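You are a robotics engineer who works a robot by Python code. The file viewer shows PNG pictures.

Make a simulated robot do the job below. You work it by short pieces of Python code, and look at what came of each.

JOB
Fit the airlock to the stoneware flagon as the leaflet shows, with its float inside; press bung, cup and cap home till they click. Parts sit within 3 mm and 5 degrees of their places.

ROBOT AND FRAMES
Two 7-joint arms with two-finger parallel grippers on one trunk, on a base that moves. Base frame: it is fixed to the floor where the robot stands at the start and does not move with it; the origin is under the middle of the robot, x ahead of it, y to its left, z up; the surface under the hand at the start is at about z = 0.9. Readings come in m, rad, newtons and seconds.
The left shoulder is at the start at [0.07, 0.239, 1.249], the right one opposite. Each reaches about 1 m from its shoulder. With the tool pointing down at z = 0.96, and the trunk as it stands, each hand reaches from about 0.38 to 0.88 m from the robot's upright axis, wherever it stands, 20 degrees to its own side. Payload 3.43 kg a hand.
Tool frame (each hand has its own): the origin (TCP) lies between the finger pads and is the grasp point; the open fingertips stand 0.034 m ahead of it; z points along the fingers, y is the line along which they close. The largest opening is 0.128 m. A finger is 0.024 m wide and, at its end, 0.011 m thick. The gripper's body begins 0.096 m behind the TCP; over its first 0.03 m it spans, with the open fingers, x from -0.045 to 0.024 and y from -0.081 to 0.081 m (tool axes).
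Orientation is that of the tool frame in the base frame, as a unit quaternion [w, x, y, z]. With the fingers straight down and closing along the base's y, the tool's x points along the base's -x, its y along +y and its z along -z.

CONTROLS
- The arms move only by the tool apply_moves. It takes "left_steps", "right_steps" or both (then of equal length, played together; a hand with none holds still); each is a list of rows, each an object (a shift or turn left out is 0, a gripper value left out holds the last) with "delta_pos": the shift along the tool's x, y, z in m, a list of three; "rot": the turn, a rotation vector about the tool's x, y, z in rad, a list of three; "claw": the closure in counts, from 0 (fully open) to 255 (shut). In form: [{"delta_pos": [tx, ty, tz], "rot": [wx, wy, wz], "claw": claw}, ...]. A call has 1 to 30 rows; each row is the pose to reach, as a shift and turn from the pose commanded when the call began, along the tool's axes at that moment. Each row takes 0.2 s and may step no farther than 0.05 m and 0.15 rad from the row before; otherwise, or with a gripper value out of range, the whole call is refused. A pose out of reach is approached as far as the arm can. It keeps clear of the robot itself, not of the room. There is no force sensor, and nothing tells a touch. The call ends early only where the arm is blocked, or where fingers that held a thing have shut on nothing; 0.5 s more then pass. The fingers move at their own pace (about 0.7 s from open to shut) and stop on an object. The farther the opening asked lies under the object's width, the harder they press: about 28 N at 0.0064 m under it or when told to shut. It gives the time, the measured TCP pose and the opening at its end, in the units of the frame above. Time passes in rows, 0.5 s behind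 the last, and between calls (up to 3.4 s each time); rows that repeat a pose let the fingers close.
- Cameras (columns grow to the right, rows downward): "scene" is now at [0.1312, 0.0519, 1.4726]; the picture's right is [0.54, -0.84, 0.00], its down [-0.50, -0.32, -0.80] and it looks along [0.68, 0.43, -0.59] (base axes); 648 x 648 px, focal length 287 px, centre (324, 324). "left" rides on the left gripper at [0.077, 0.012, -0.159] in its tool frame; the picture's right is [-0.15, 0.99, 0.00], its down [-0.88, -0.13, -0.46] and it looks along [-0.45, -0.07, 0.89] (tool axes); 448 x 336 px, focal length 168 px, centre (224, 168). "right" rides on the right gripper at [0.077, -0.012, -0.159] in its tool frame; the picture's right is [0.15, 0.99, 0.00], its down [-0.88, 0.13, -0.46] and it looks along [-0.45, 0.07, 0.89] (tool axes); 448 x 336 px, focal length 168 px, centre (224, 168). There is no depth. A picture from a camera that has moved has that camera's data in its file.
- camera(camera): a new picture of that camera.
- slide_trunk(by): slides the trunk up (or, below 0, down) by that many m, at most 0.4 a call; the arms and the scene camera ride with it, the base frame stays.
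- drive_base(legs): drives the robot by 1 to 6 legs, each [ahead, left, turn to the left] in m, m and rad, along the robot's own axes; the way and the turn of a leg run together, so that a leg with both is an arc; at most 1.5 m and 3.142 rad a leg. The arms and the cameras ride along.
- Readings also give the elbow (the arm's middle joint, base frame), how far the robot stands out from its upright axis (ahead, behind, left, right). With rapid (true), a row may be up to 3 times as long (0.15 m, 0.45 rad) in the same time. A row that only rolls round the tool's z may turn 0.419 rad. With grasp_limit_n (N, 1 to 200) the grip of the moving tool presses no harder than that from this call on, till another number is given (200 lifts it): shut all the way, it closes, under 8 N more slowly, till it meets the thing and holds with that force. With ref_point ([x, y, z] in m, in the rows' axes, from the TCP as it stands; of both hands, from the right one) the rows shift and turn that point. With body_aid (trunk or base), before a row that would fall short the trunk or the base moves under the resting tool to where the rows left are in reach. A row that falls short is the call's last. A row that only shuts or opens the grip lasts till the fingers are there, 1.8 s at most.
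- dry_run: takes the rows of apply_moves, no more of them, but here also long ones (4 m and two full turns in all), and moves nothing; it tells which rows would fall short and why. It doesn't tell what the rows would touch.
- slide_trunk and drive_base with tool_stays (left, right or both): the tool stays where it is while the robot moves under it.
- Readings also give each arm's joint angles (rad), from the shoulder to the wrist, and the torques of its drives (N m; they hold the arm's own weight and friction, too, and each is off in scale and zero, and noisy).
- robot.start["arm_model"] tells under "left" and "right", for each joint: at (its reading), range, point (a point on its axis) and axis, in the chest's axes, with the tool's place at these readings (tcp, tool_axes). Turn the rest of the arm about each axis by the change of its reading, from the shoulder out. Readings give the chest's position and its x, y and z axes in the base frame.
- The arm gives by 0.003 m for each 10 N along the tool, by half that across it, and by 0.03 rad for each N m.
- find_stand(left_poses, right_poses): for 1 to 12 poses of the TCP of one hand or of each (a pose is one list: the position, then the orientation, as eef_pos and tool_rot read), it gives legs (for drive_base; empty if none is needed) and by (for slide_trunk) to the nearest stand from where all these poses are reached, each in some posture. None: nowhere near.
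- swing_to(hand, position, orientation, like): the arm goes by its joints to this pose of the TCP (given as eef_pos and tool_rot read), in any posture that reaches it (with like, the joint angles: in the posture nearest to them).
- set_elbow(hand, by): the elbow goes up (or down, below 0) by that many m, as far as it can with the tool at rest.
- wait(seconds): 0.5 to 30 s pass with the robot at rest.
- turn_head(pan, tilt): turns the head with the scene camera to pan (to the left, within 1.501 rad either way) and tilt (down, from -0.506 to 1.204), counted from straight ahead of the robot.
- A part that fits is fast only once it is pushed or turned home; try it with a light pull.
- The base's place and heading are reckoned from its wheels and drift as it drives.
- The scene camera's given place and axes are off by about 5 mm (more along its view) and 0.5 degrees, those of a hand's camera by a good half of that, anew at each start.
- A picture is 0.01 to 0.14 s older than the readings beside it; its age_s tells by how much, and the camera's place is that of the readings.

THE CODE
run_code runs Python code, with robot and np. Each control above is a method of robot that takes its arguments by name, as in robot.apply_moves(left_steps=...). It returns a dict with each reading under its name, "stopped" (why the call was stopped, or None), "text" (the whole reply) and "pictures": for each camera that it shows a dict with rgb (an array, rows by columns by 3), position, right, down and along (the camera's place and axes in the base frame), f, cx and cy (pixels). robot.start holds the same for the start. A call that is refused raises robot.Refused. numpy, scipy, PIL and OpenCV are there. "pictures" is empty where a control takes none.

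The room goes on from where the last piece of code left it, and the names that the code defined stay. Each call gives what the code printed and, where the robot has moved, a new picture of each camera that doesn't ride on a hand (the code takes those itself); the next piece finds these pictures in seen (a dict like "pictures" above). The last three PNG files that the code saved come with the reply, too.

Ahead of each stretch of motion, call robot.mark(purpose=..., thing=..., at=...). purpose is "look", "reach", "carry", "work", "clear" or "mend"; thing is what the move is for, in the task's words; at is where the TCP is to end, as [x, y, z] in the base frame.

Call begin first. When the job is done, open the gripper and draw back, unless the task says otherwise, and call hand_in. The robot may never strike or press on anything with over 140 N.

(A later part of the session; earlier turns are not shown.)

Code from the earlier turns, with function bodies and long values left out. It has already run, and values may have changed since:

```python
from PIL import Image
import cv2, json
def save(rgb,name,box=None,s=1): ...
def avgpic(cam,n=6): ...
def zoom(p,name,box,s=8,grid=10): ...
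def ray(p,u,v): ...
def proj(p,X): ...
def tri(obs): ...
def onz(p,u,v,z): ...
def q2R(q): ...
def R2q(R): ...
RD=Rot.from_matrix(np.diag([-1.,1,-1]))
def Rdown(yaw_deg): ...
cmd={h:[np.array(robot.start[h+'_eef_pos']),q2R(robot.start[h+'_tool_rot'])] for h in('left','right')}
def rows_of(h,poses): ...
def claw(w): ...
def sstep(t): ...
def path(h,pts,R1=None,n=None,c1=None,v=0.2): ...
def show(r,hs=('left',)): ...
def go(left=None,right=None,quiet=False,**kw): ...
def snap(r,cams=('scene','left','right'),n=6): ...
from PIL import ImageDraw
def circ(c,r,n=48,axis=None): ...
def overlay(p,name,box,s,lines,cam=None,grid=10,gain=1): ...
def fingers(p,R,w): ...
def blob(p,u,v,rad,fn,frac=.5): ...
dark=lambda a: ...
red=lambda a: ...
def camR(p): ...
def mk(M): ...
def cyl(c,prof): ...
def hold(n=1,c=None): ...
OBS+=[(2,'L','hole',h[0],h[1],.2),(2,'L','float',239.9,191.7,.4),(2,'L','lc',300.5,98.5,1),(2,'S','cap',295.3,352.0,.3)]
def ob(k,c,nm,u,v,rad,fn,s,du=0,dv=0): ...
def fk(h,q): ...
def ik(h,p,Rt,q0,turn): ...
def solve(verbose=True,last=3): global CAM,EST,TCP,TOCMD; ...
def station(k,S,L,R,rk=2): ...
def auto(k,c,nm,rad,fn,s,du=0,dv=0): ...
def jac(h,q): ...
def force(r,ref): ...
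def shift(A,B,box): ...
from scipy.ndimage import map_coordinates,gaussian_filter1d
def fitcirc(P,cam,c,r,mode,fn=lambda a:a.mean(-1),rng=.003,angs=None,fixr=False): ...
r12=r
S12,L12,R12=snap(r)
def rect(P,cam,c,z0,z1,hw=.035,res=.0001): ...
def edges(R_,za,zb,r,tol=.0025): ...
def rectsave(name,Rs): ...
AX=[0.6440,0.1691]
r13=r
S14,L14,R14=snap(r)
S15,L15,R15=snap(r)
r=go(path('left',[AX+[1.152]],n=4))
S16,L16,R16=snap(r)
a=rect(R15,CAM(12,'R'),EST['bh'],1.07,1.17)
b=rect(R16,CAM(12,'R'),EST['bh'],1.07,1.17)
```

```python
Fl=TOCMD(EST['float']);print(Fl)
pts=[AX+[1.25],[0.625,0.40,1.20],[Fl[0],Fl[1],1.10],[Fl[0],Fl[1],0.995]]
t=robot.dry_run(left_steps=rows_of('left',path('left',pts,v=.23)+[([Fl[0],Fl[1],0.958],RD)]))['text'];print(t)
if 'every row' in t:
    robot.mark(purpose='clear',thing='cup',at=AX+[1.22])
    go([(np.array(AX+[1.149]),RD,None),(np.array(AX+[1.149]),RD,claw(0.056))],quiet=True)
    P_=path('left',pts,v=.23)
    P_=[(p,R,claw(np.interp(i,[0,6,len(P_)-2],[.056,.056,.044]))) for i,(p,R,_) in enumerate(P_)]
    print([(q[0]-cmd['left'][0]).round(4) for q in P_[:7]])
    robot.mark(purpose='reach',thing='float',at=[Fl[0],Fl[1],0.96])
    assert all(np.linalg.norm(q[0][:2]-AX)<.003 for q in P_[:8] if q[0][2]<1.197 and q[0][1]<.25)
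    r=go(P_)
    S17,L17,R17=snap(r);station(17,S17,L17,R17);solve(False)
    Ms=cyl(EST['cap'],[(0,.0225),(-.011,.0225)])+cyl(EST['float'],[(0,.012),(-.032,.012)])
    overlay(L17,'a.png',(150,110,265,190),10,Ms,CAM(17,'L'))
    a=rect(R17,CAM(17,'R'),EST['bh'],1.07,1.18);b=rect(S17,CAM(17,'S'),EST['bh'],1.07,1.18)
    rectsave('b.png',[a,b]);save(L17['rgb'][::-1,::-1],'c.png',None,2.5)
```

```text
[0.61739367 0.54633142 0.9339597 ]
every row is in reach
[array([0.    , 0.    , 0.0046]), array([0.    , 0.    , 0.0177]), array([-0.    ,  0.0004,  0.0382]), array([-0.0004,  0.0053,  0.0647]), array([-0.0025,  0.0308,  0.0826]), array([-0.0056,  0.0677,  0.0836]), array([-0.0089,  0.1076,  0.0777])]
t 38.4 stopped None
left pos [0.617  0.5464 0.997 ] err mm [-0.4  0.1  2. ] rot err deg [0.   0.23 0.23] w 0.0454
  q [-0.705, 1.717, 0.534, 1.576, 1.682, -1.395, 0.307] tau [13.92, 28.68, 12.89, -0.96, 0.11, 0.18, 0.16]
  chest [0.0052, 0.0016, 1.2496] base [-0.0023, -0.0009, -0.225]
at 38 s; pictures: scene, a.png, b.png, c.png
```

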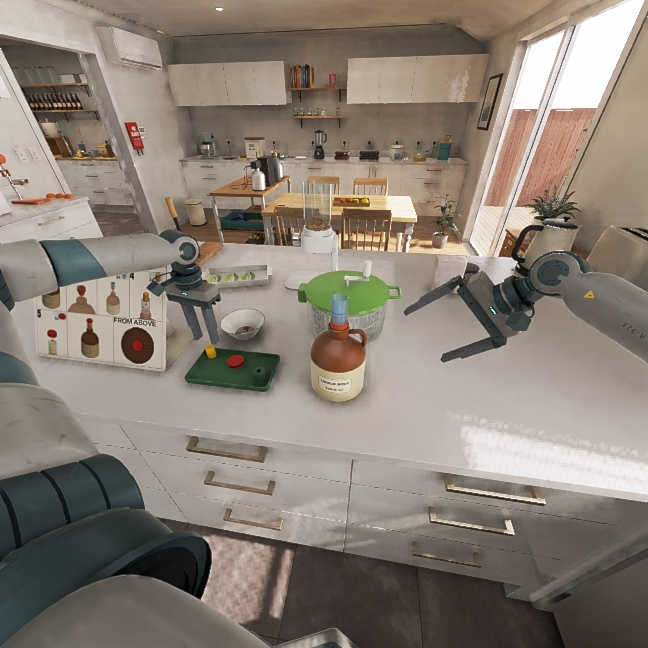

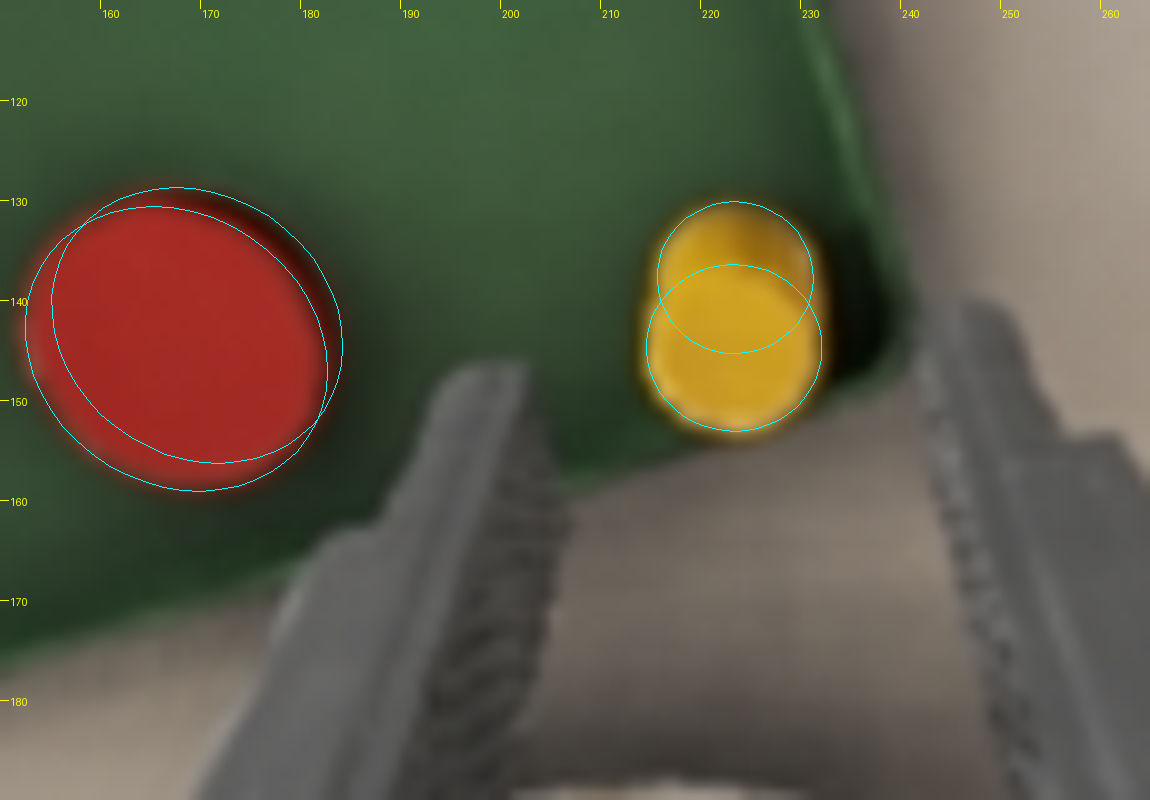

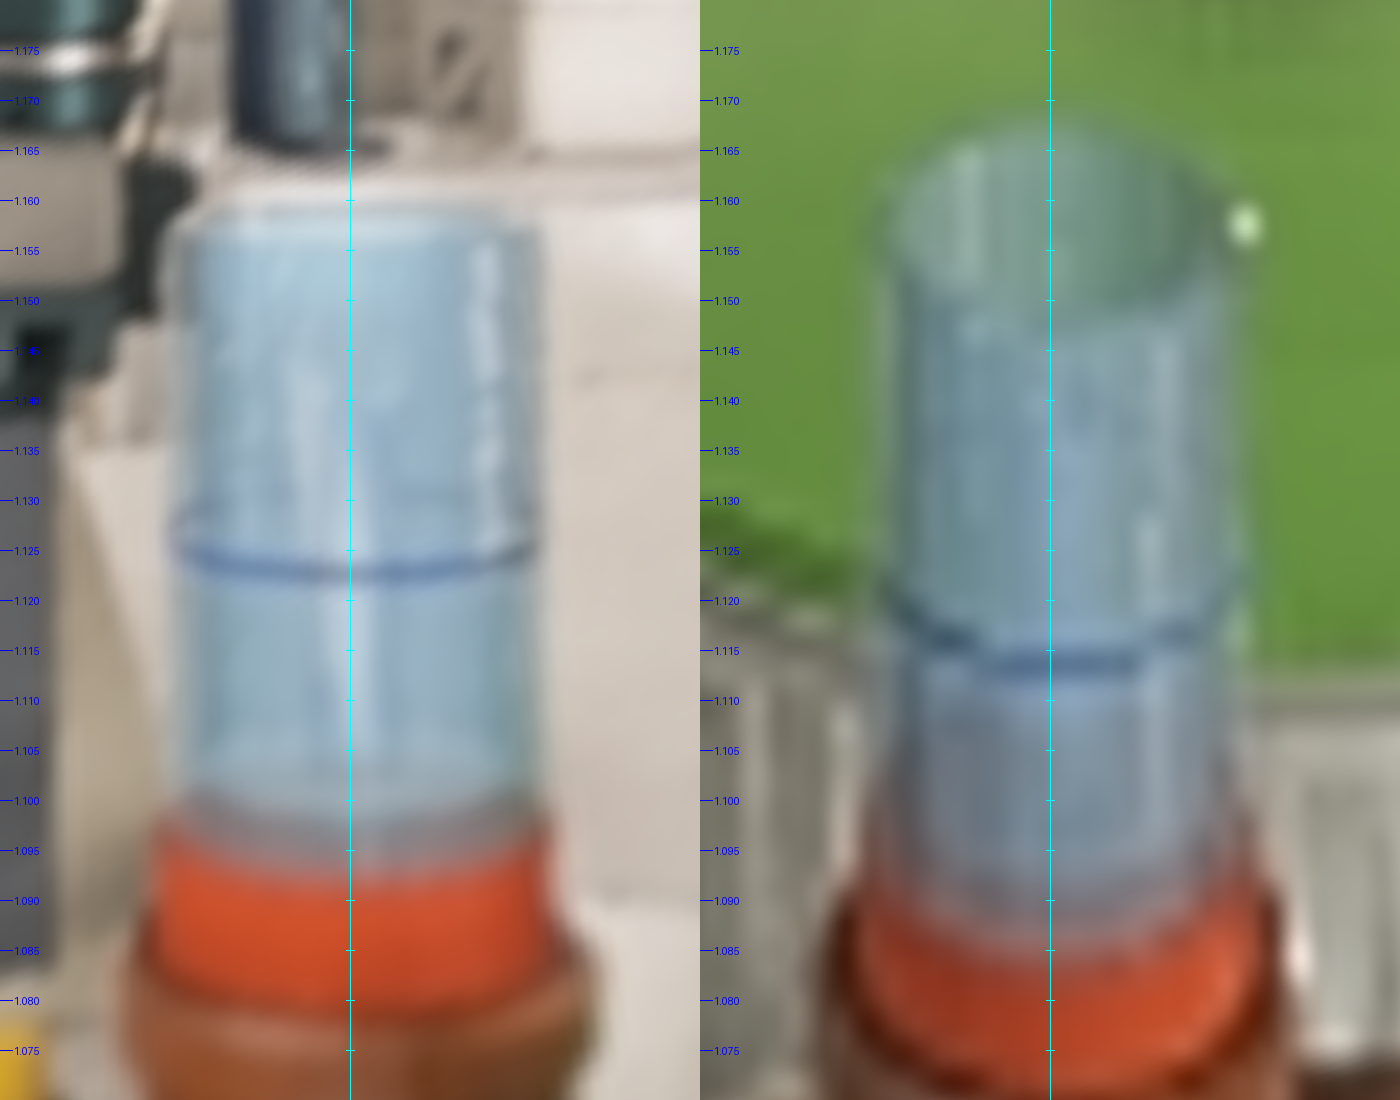

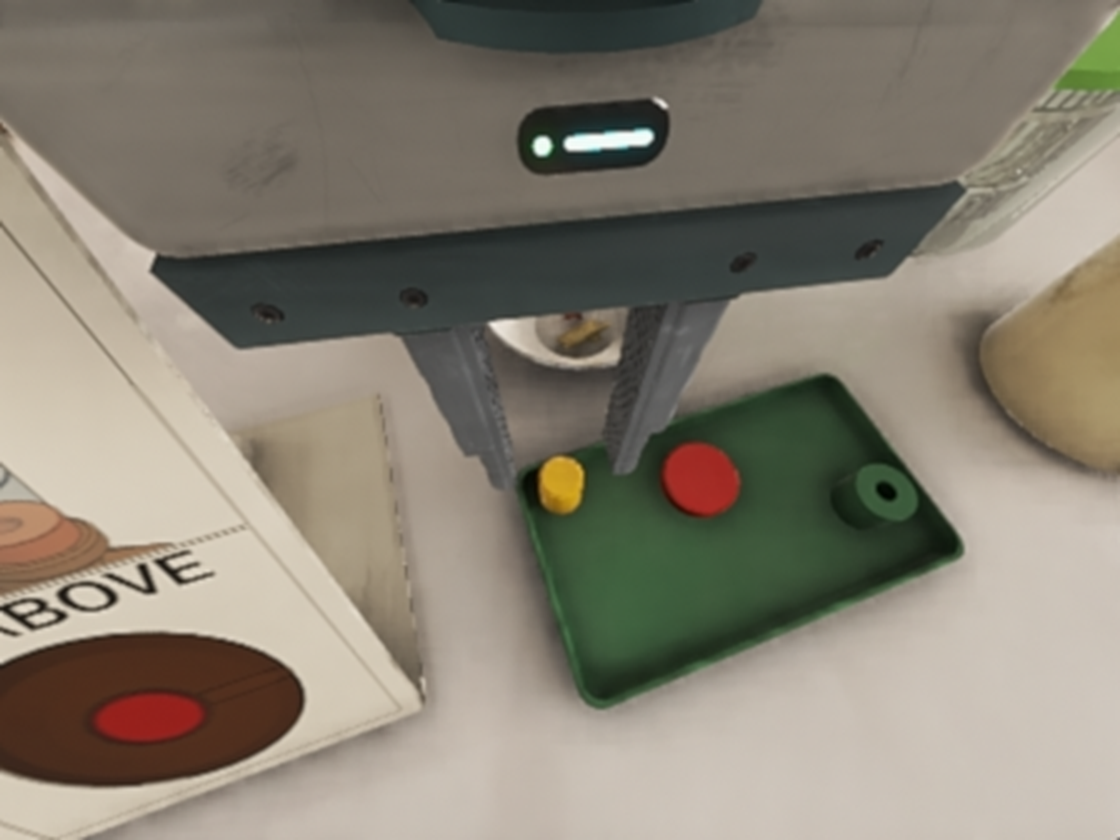

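```python
uv=fitcirc(L17,CAM(17,'L'),EST['cap'],.0225,'fall',lambda a:a[...,0]);OBS.append((17,'L','cap',*uv,.25))
OBS.append((17,'L','float',223.4,145.3,.3))
auto(17,'S','dot',9,red,.2);auto(17,'S','cap',11,red,.3,-.1,-.95)
solve(False);Fl=TOCMD(EST['float']);print(Fl,TOCMD(EST['cap']))
robot.mark(purpose='reach',thing='float',at=[Fl[0],Fl[1],0.96])
r=go(path('left',[[Fl[0],Fl[1],0.96]],n=4,c1=claw(.037)))
r=go(hold(1,255),grasp_limit_n=12)
S18,L18,R18=snap(r);station(18,S18,L18,R18)
zoom(L18,'c.png',(180,110,275,195),10)
assert 0.018<r['left_gripper_width']<0.028
T3=AX+[1.226]
robot.mark(purpose='carry',thing='float',at=T3)
P_=path('left',[[Fl[0],Fl[1],1.09],[0.625,0.38,1.245],[AX[0],AX[1]+.004,1.255],T3],v=.23)
print([(q[0]).round(3) for q in P_[-7:]])
r=go(P_);r19=r
S19,L19,R19=snap(r);station(19,S19,L19,R19);solve(False)
a=rect(R19,CAM(19,'R'),EST['bh'],1.10,1.21);b=rect(S19,CAM(19,'S'),EST['bh'],1.10,1.21)
rectsave('a.png',[a,b])
print('R float',edges(a,1.17,1.178,.012),edges(a,1.18,1.187,.012),'cup',edges(a,1.14,1.155,.019))
print('S float',edges(b,1.17,1.18,.012),'cup',edges(b,1.135,1.155,.019))
p,R=TCP(19)
overlay(L19,'b.png',(180,110,275,195),10,cyl(p+[0,0,-.026],[(0,.012),(-.032,.012)])+cyl([p[0],p[1],1.158],[(0,.019)]),CAM(19,'L'))
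```

```text
fit [0.6125 0.4616 0.9117] r 0.0225 mad mm 0.19 uv [167.34 145.01]
17 S dot [137.44, 345.69, 10.42]
     pred 137.13 345.83
17 S cap [235.57, 361.2, 14.65]
     pred 235.15 360.28
[0.61765341 0.54633132 0.93396067] [0.61321028 0.4618673  0.91296819]
t 39.7 stopped None
left pos [0.6153 0.5448 0.9611] err mm [-2.4 -1.5  1.1] rot err deg [0.   0.46 0.23] w 0.0381
  q [-0.822, 1.726, 0.559, 1.567, 1.682, -1.306, 0.305] tau [14.47, 25.73, 13.04, -1.99, 0.13, 0.14, 0.17]
  chest [0.0053, 0.0028, 1.2501] base [-0.0023, -0.0009, -0.225]
t 41.1 stopped None
left pos [0.6159 0.547  0.962 ] err mm [-1.8  0.7  2. ] rot err deg [-0.11  0.11  0.23] w 0.023
  q [-0.819, 1.723, 0.557, 1.567, 1.681, -1.304, 0.305] tau [15.45, 24.72, 13.69, -1.48, 0.1, 0.02, 0.11]
  chest [0.0053, 0.0029, 1.2501] base [-0.0023, -0.0009, -0.225]
[array([0.633, 0.288, 1.249]), array([0.637, 0.251, 1.251]), array([0.64 , 0.219, 1.251]), array([0.642, 0.193, 1.249]), array([0.644, 0.174, 1.243]), array([0.644, 0.17 , 1.23 ]), array([0.644, 0.169, 1.226])]
t 45.4 stopped None
left pos [0.6418 0.1685 1.227 ] err mm [-2.2 -0.6  1. ] rot err deg [-0.11  0.11  0.23] w 0.023
  q [-0.726, 2.421, 0.869, 1.688, 2.161, -1.452, 0.934] tau [24.85, 13.13, 11.56, -4.67, 0.05, 0.09, 0.14]
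  chest [0.006, 0.0003, 1.2487] base [-0.0023, -0.0009, -0.225]
R float centre 0.90 width 24.1 centre 0.65 width 23.2 cup centre 1.05 width 37.0
S float centre -0.95 width 25.0 cup centre -0.80 width 38.5
at 45 s; pictures: scene, c.png, a.png, b.png
```

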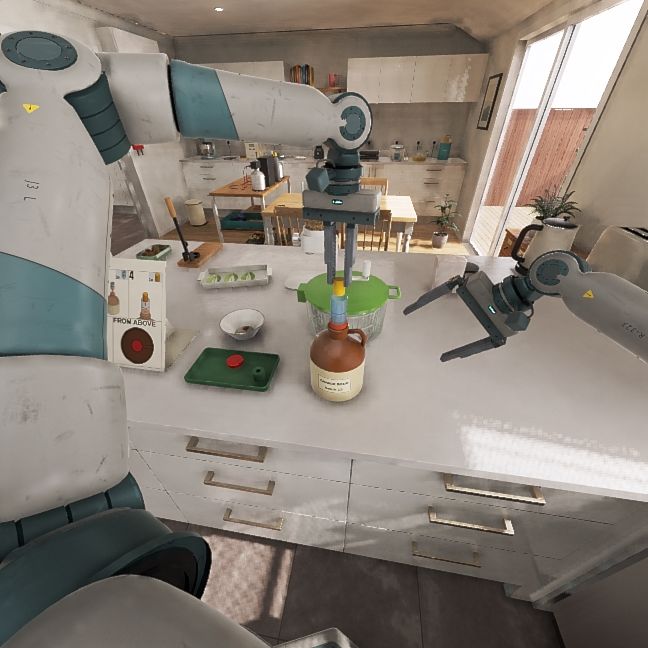

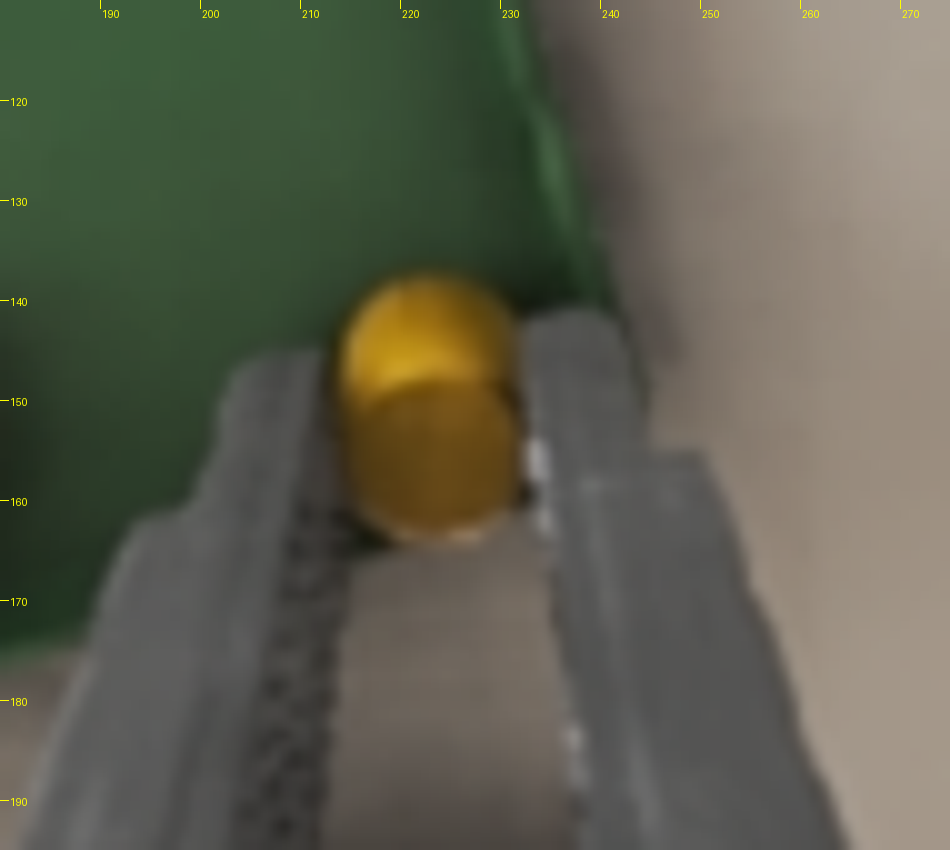

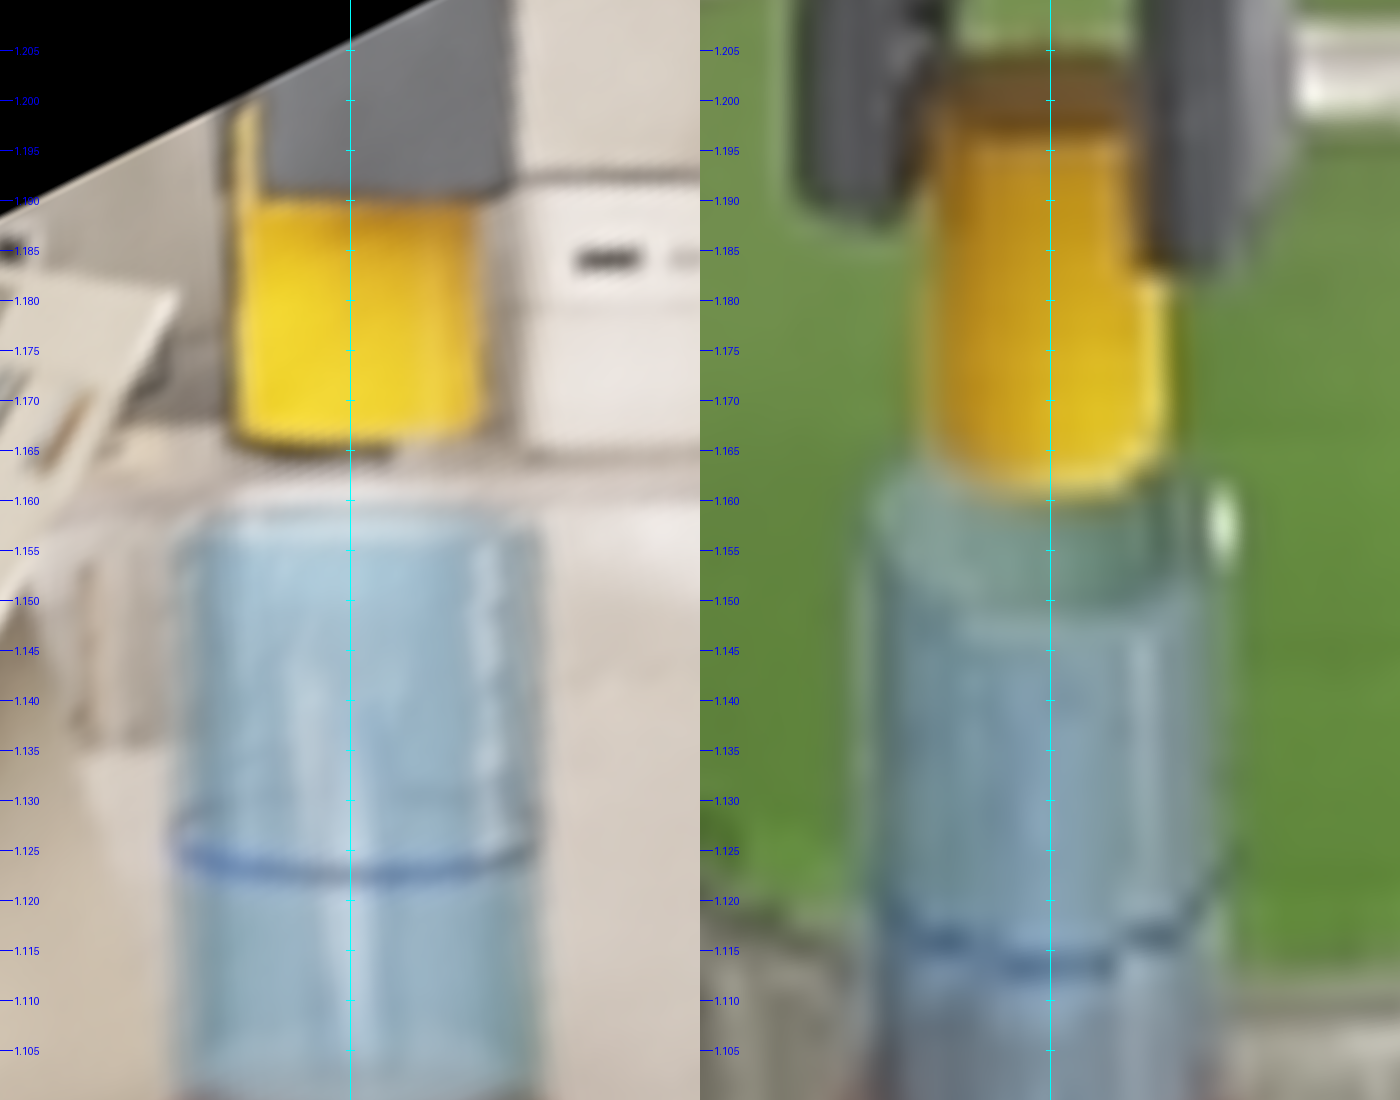

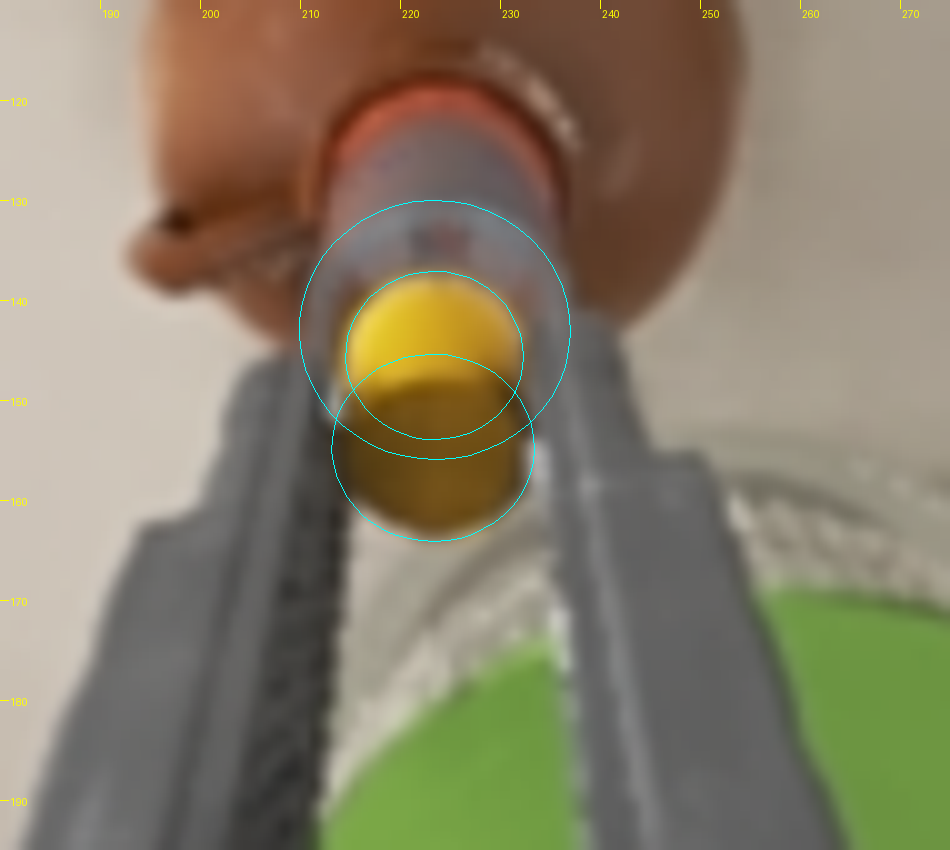

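```python
robot.mark(purpose='carry',thing='float',at=AX+[1.195])
r=go(path('left',[AX+[1.195]],n=6));force(r,r19)
S20,L20,R20=snap(r)
print('float in hand shift',shift(L19,L20,(216,146,231,162)))
a=rect(R20,CAM(19,'R'),EST['bh'],1.09,1.19);b=rect(S20,CAM(19,'S'),EST['bh'],1.09,1.19)
rectsave('a.png',[a,b]);zoom(L20,'b.png',(180,110,275,195),10)
```

```text
t 46.9 stopped None
left pos [0.6413 0.1692 1.1975] err mm [-2.7  0.1  2.5] rot err deg [-0.11  0.11  0.23] w 0.023
  q [-0.756, 2.41, 0.846, 1.731, 2.128, -1.391, 0.956] tau [25.47, 11.74, 11.23, -4.34, -0.04, 0.11, 0.23]
  chest [0.0062, 0.0004, 1.2487] base [-0.0023, -0.0009, -0.225]
  ext force ~ [-0.2 -0.5  0.1]
float in hand shift [-0.13  0.  ]
at 47 s; pictures: scene, a.png, b.png
```

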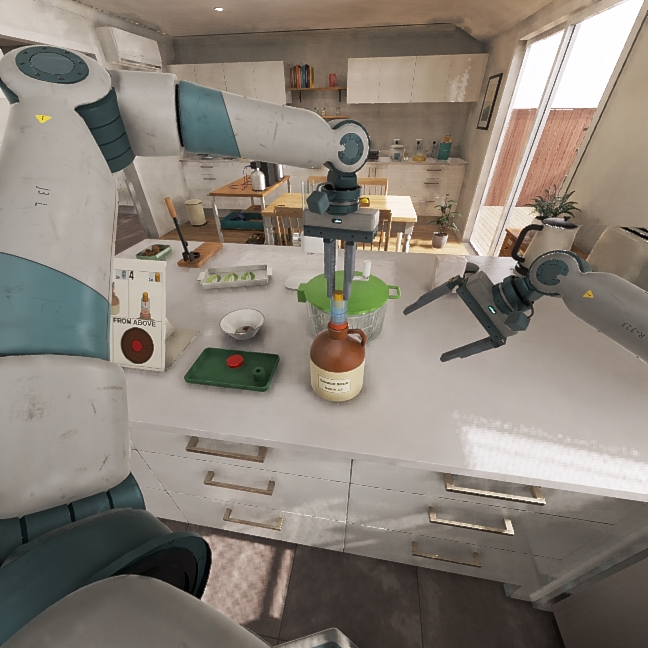

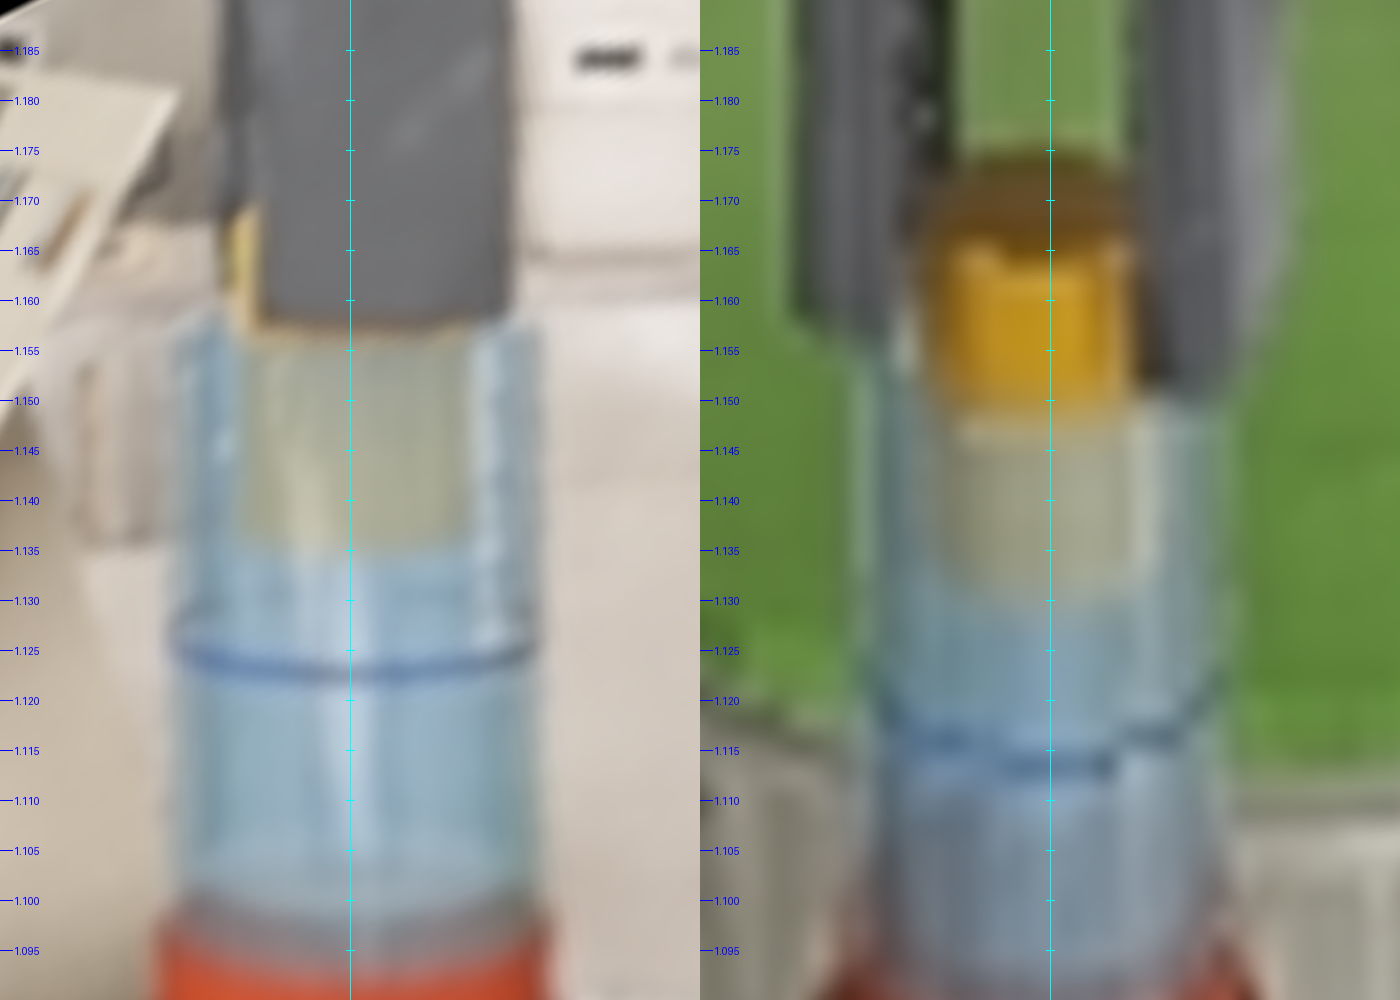

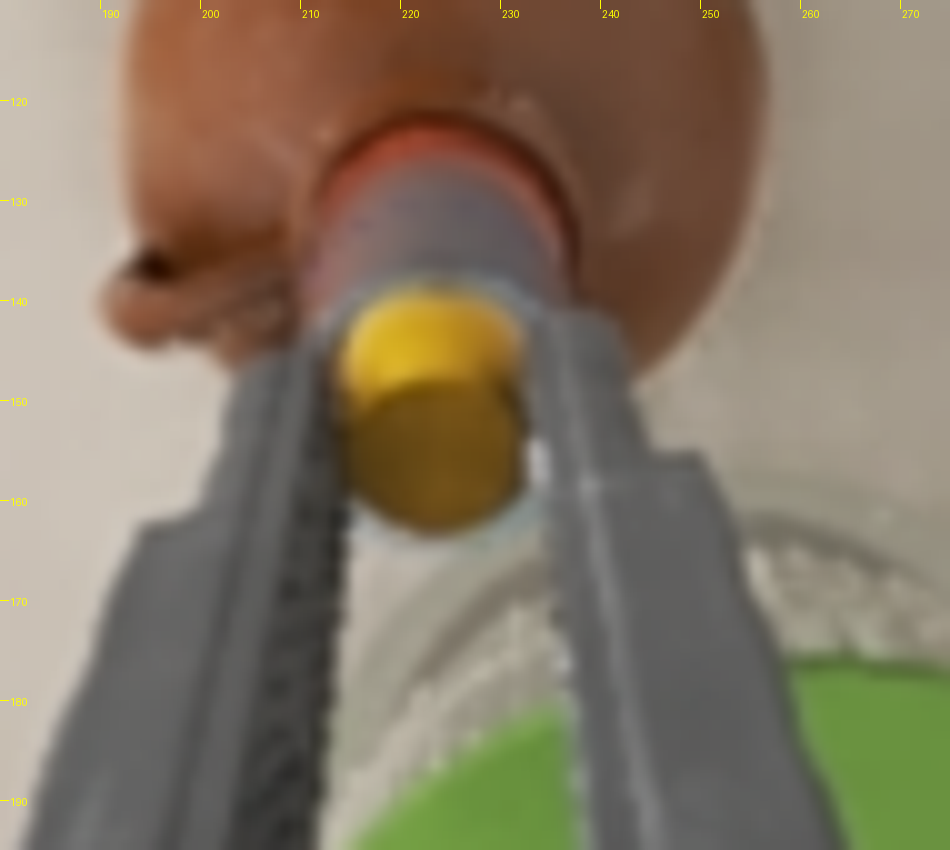

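```python
robot.mark(purpose='clear',thing='float',at=AX+[1.195])
r=go(hold(1,claw(.036)))
S21,L21,R21=snap(r)
a=rect(R21,CAM(19,'R'),EST['bh'],1.09,1.19);b=rect(S21,CAM(19,'S'),EST['bh'],1.09,1.19)
rectsave('a.png',[a,b]);zoom(L21,'b.png',(180,110,275,195),10)
```

```text
t 47.5 stopped None
left pos [0.6409 0.1694 1.1972] err mm [-3.1  0.3  2.2] rot err deg [-0.11  0.23  0.23] w 0.036
  q [-0.756, 2.409, 0.846, 1.731, 2.129, -1.391, 0.956] tau [25.12, 11.86, 11.54, -3.88, 0.03, 0.01, 0.01]
  chest [0.0061, 0.0004, 1.2487] base [-0.0023, -0.0009, -0.225]
at 48 s; pictures: scene, a.png, b.png
```

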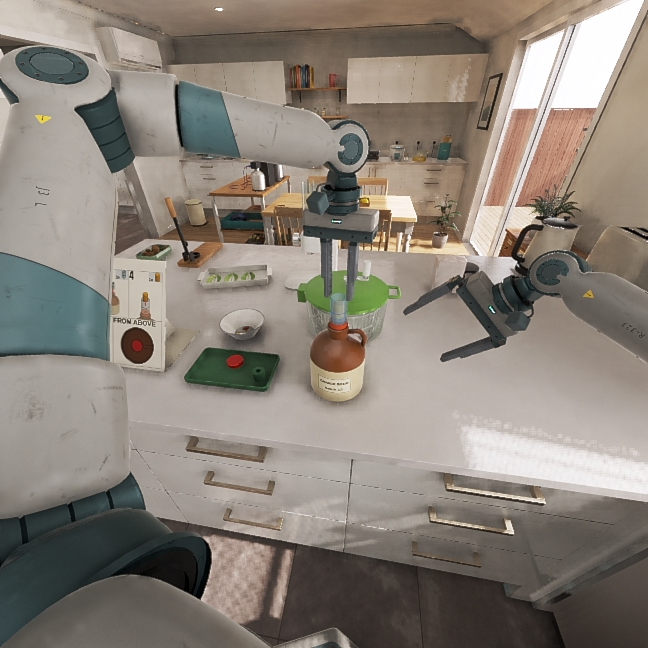

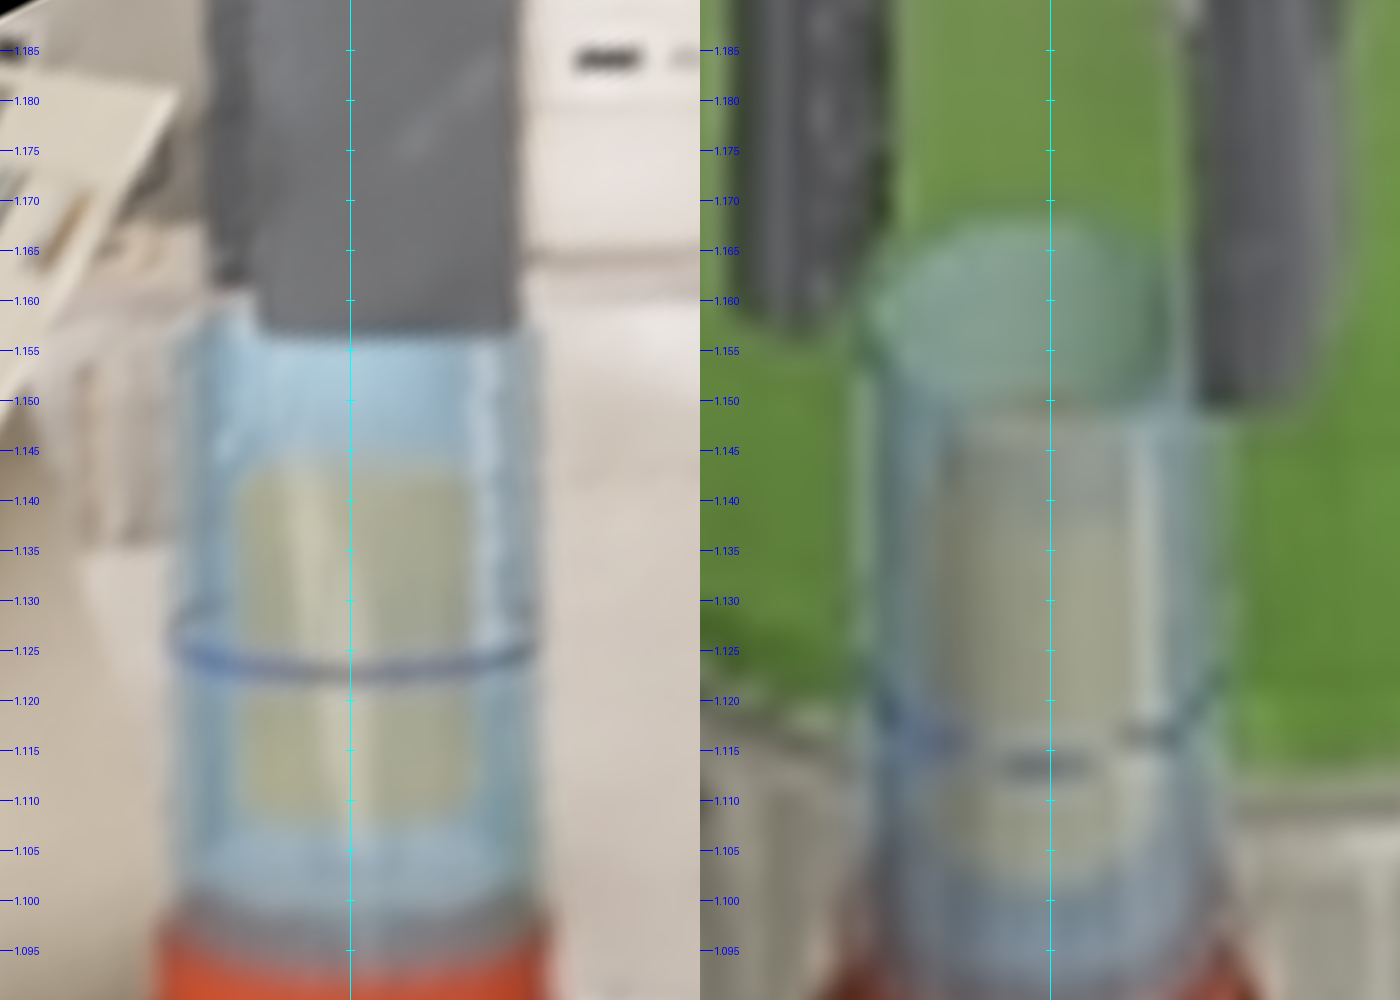

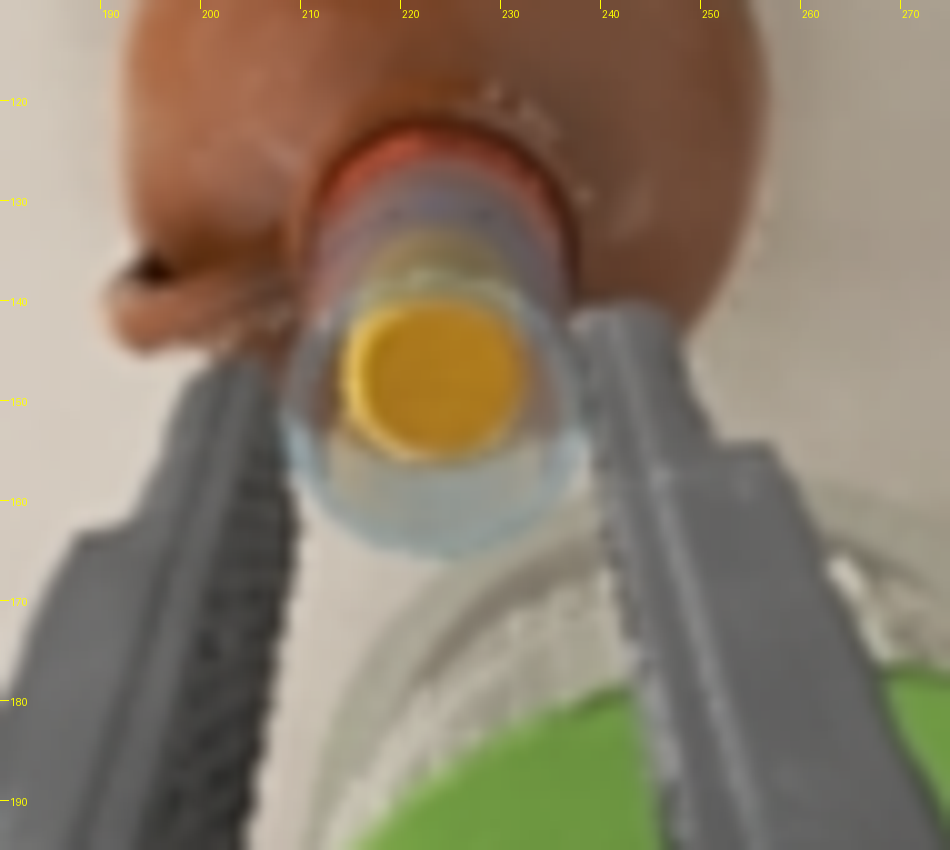

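```python
Cp=TOCMD(EST['cap'])
robot.mark(purpose='reach',thing='cap',at=[Cp[0],Cp[1],0.938])
P_=path('left',[AX+[1.24],[0.622,0.37,1.18],[Cp[0],Cp[1],1.07],[Cp[0],Cp[1],0.965]],v=.23,c1=claw(.062))
print([(q[0]-cmd['left'][0]).round(4) for q in P_[:6]])
r=go(P_,grasp_limit_n=200);r22=r
S22,L22,R22=snap(r);station(22,S22,L22,R22);solve(False)
uv=fitcirc(L22,CAM(22,'L'),EST['cap'],.0225,'fall',lambda a:a[...,0]);print(TCP(22)[0])
p,R=TCP(22)
overlay(L22,'a.png',(170,110,285,195),10,cyl(EST['cap'],[(0,.0225),(-.011,.0225)])+fingers(p-[0,0,.027],R,.056)[::3],CAM(22,'L'))
```

```text
[array([0.    , 0.    , 0.0053]), array([-0.0001,  0.0007,  0.0203]), array([-0.002 ,  0.0182,  0.032 ]), array([-0.0053,  0.048 ,  0.0285]), array([-0.009 ,  0.0825,  0.0202]), array([-0.0132,  0.1205,  0.0086])]
t 51.2 stopped None
left pos [0.6124 0.4618 0.966 ] err mm [-0.8 -0.1  1. ] rot err deg [-0.11  0.34  0.  ] w 0.0607
  q [-0.845, 1.808, 0.564, 1.747, 1.679, -1.258, 0.539] tau [16.73, 22.95, 12.71, -0.74, 0.05, 0.1, 0.11]
  chest [0.0054, 0.0016, 1.2484] base [-0.0023, -0.0009, -0.225]
fit [0.6126 0.4607 0.912 ] r 0.0226 mad mm 0.2 uv [222.66 147.2 ]
[0.61284667 0.46170817 0.96404594]
at 51 s; pictures: scene, a.png
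```

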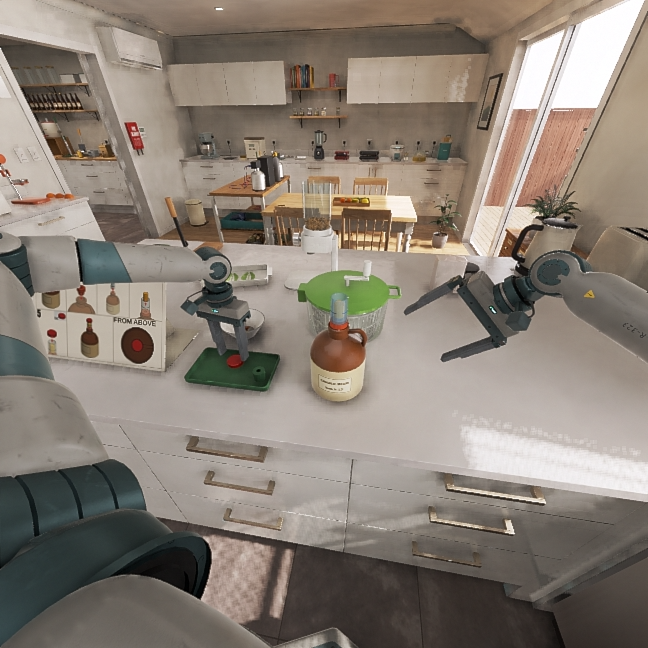

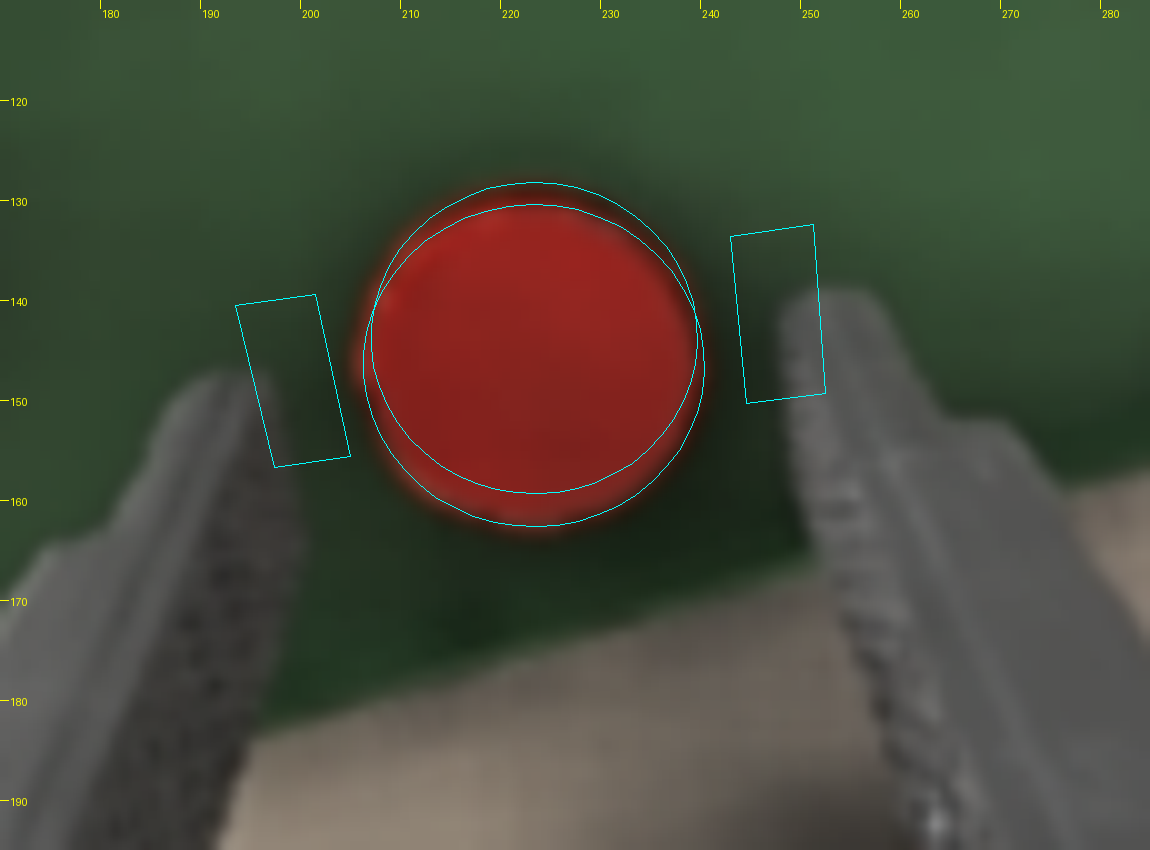

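```python
G=[Cp[0]-.0001,Cp[1]-.0007,0.9385]
robot.mark(purpose='reach',thing='cap',at=G)
r=go(path('left',[G],n=4,c1=claw(.055)));force(r,r22)
r=go(hold(1,255))
S23,L23,R23=snap(r);station(23,S23,L23,R23)
zoom(L23,'c.png',(180,110,275,195),10)
assert 0.039<r['left_gripper_width']<0.048
T4=AX+[1.204]
robot.mark(purpose='carry',thing='cap',at=T4)
P_=path('left',[[G[0],G[1],1.08],[0.622,0.34,1.228],[AX[0],AX[1]+.004,1.238],T4],v=.23)
print([(q[0]).round(3) for q in P_[-7:]])
r=go(P_);r24=r
S24,L24,R24=snap(r);station(24,S24,L24,R24);solve(False)
a=rect(R24,CAM(24,'R'),EST['bh'],1.10,1.20);b=rect(S24,CAM(24,'S'),EST['bh'],1.10,1.20)
rectsave('a.png',[a,b])
print('R cap',edges(a,1.169,1.176,.0225),'cup',edges(a,1.14,1.155,.019))
print('S cap',edges(b,1.166,1.172,.0225),'cup',edges(b,1.135,1.15,.019))
p,R=TCP(24)
overlay(L24,'b.png',(180,110,275,195),10,cyl(p+[0,0,-.0255],[(0,.0225),(-.011,.0225)])+cyl([p[0],p[1],1.0855],[(0,.02)]),CAM(24,'L'))
```

```text
t 52.4 stopped None
left pos [0.6103 0.4601 0.9421] err mm [-2.8 -1.1  3.6] rot err deg [ 0.34  0.   -0.11] w 0.0552
  q [-0.878, 1.829, 0.517, 1.747, 1.67, -1.173, 0.548] tau [16.31, 21.63, 11.92, -1.69, 0.08, 0.08, 0.17]
  chest [0.0051, 0.0011, 1.2491] base [-0.0023, -0.0009, -0.225]
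  ext force ~ [-0.1 -0.6  1.9]
t 53.3 stopped None
left pos [0.6114 0.4607 0.9401] err mm [-1.7 -0.5  1.6] rot err deg [0.   0.23 0.  ] w 0.0439
  q [-0.881, 1.829, 0.517, 1.742, 1.676, -1.173, 0.543] tau [16.16, 21.77, 12.98, -1.68, 0.01, -0.01, 0.08]
  chest [0.0051, 0.0012, 1.2491] base [-0.0023, -0.0009, -0.225]
[array([0.628, 0.294, 1.227]), array([0.633, 0.256, 1.233]), array([0.638, 0.221, 1.234]), array([0.641, 0.192, 1.232]), array([0.644, 0.173, 1.223]), array([0.644, 0.17 , 1.209]), array([0.644, 0.169, 1.204])]
t 57.1 stopped None
left pos [0.6438 0.1683 1.206 ] err mm [-0.2 -0.8  2. ] rot err deg [0.   0.34 0.  ] w 0.0439
  q [-0.731, 2.424, 0.824, 1.717, 2.152, -1.393, 0.935] tau [25.2, 12.09, 11.42, -4.36, -0.09, -0.04, 0.2]
  chest [0.006, 0.0005, 1.2508] base [-0.0023, -0.0009, -0.225]
R cap centre 1.15 width 43.2 cup centre 1.05 width 37.0
S cap centre -1.90 width 44.3 cup centre -0.70 width 38.5
at 57 s; pictures: scene, c.png, a.png, b.png
```

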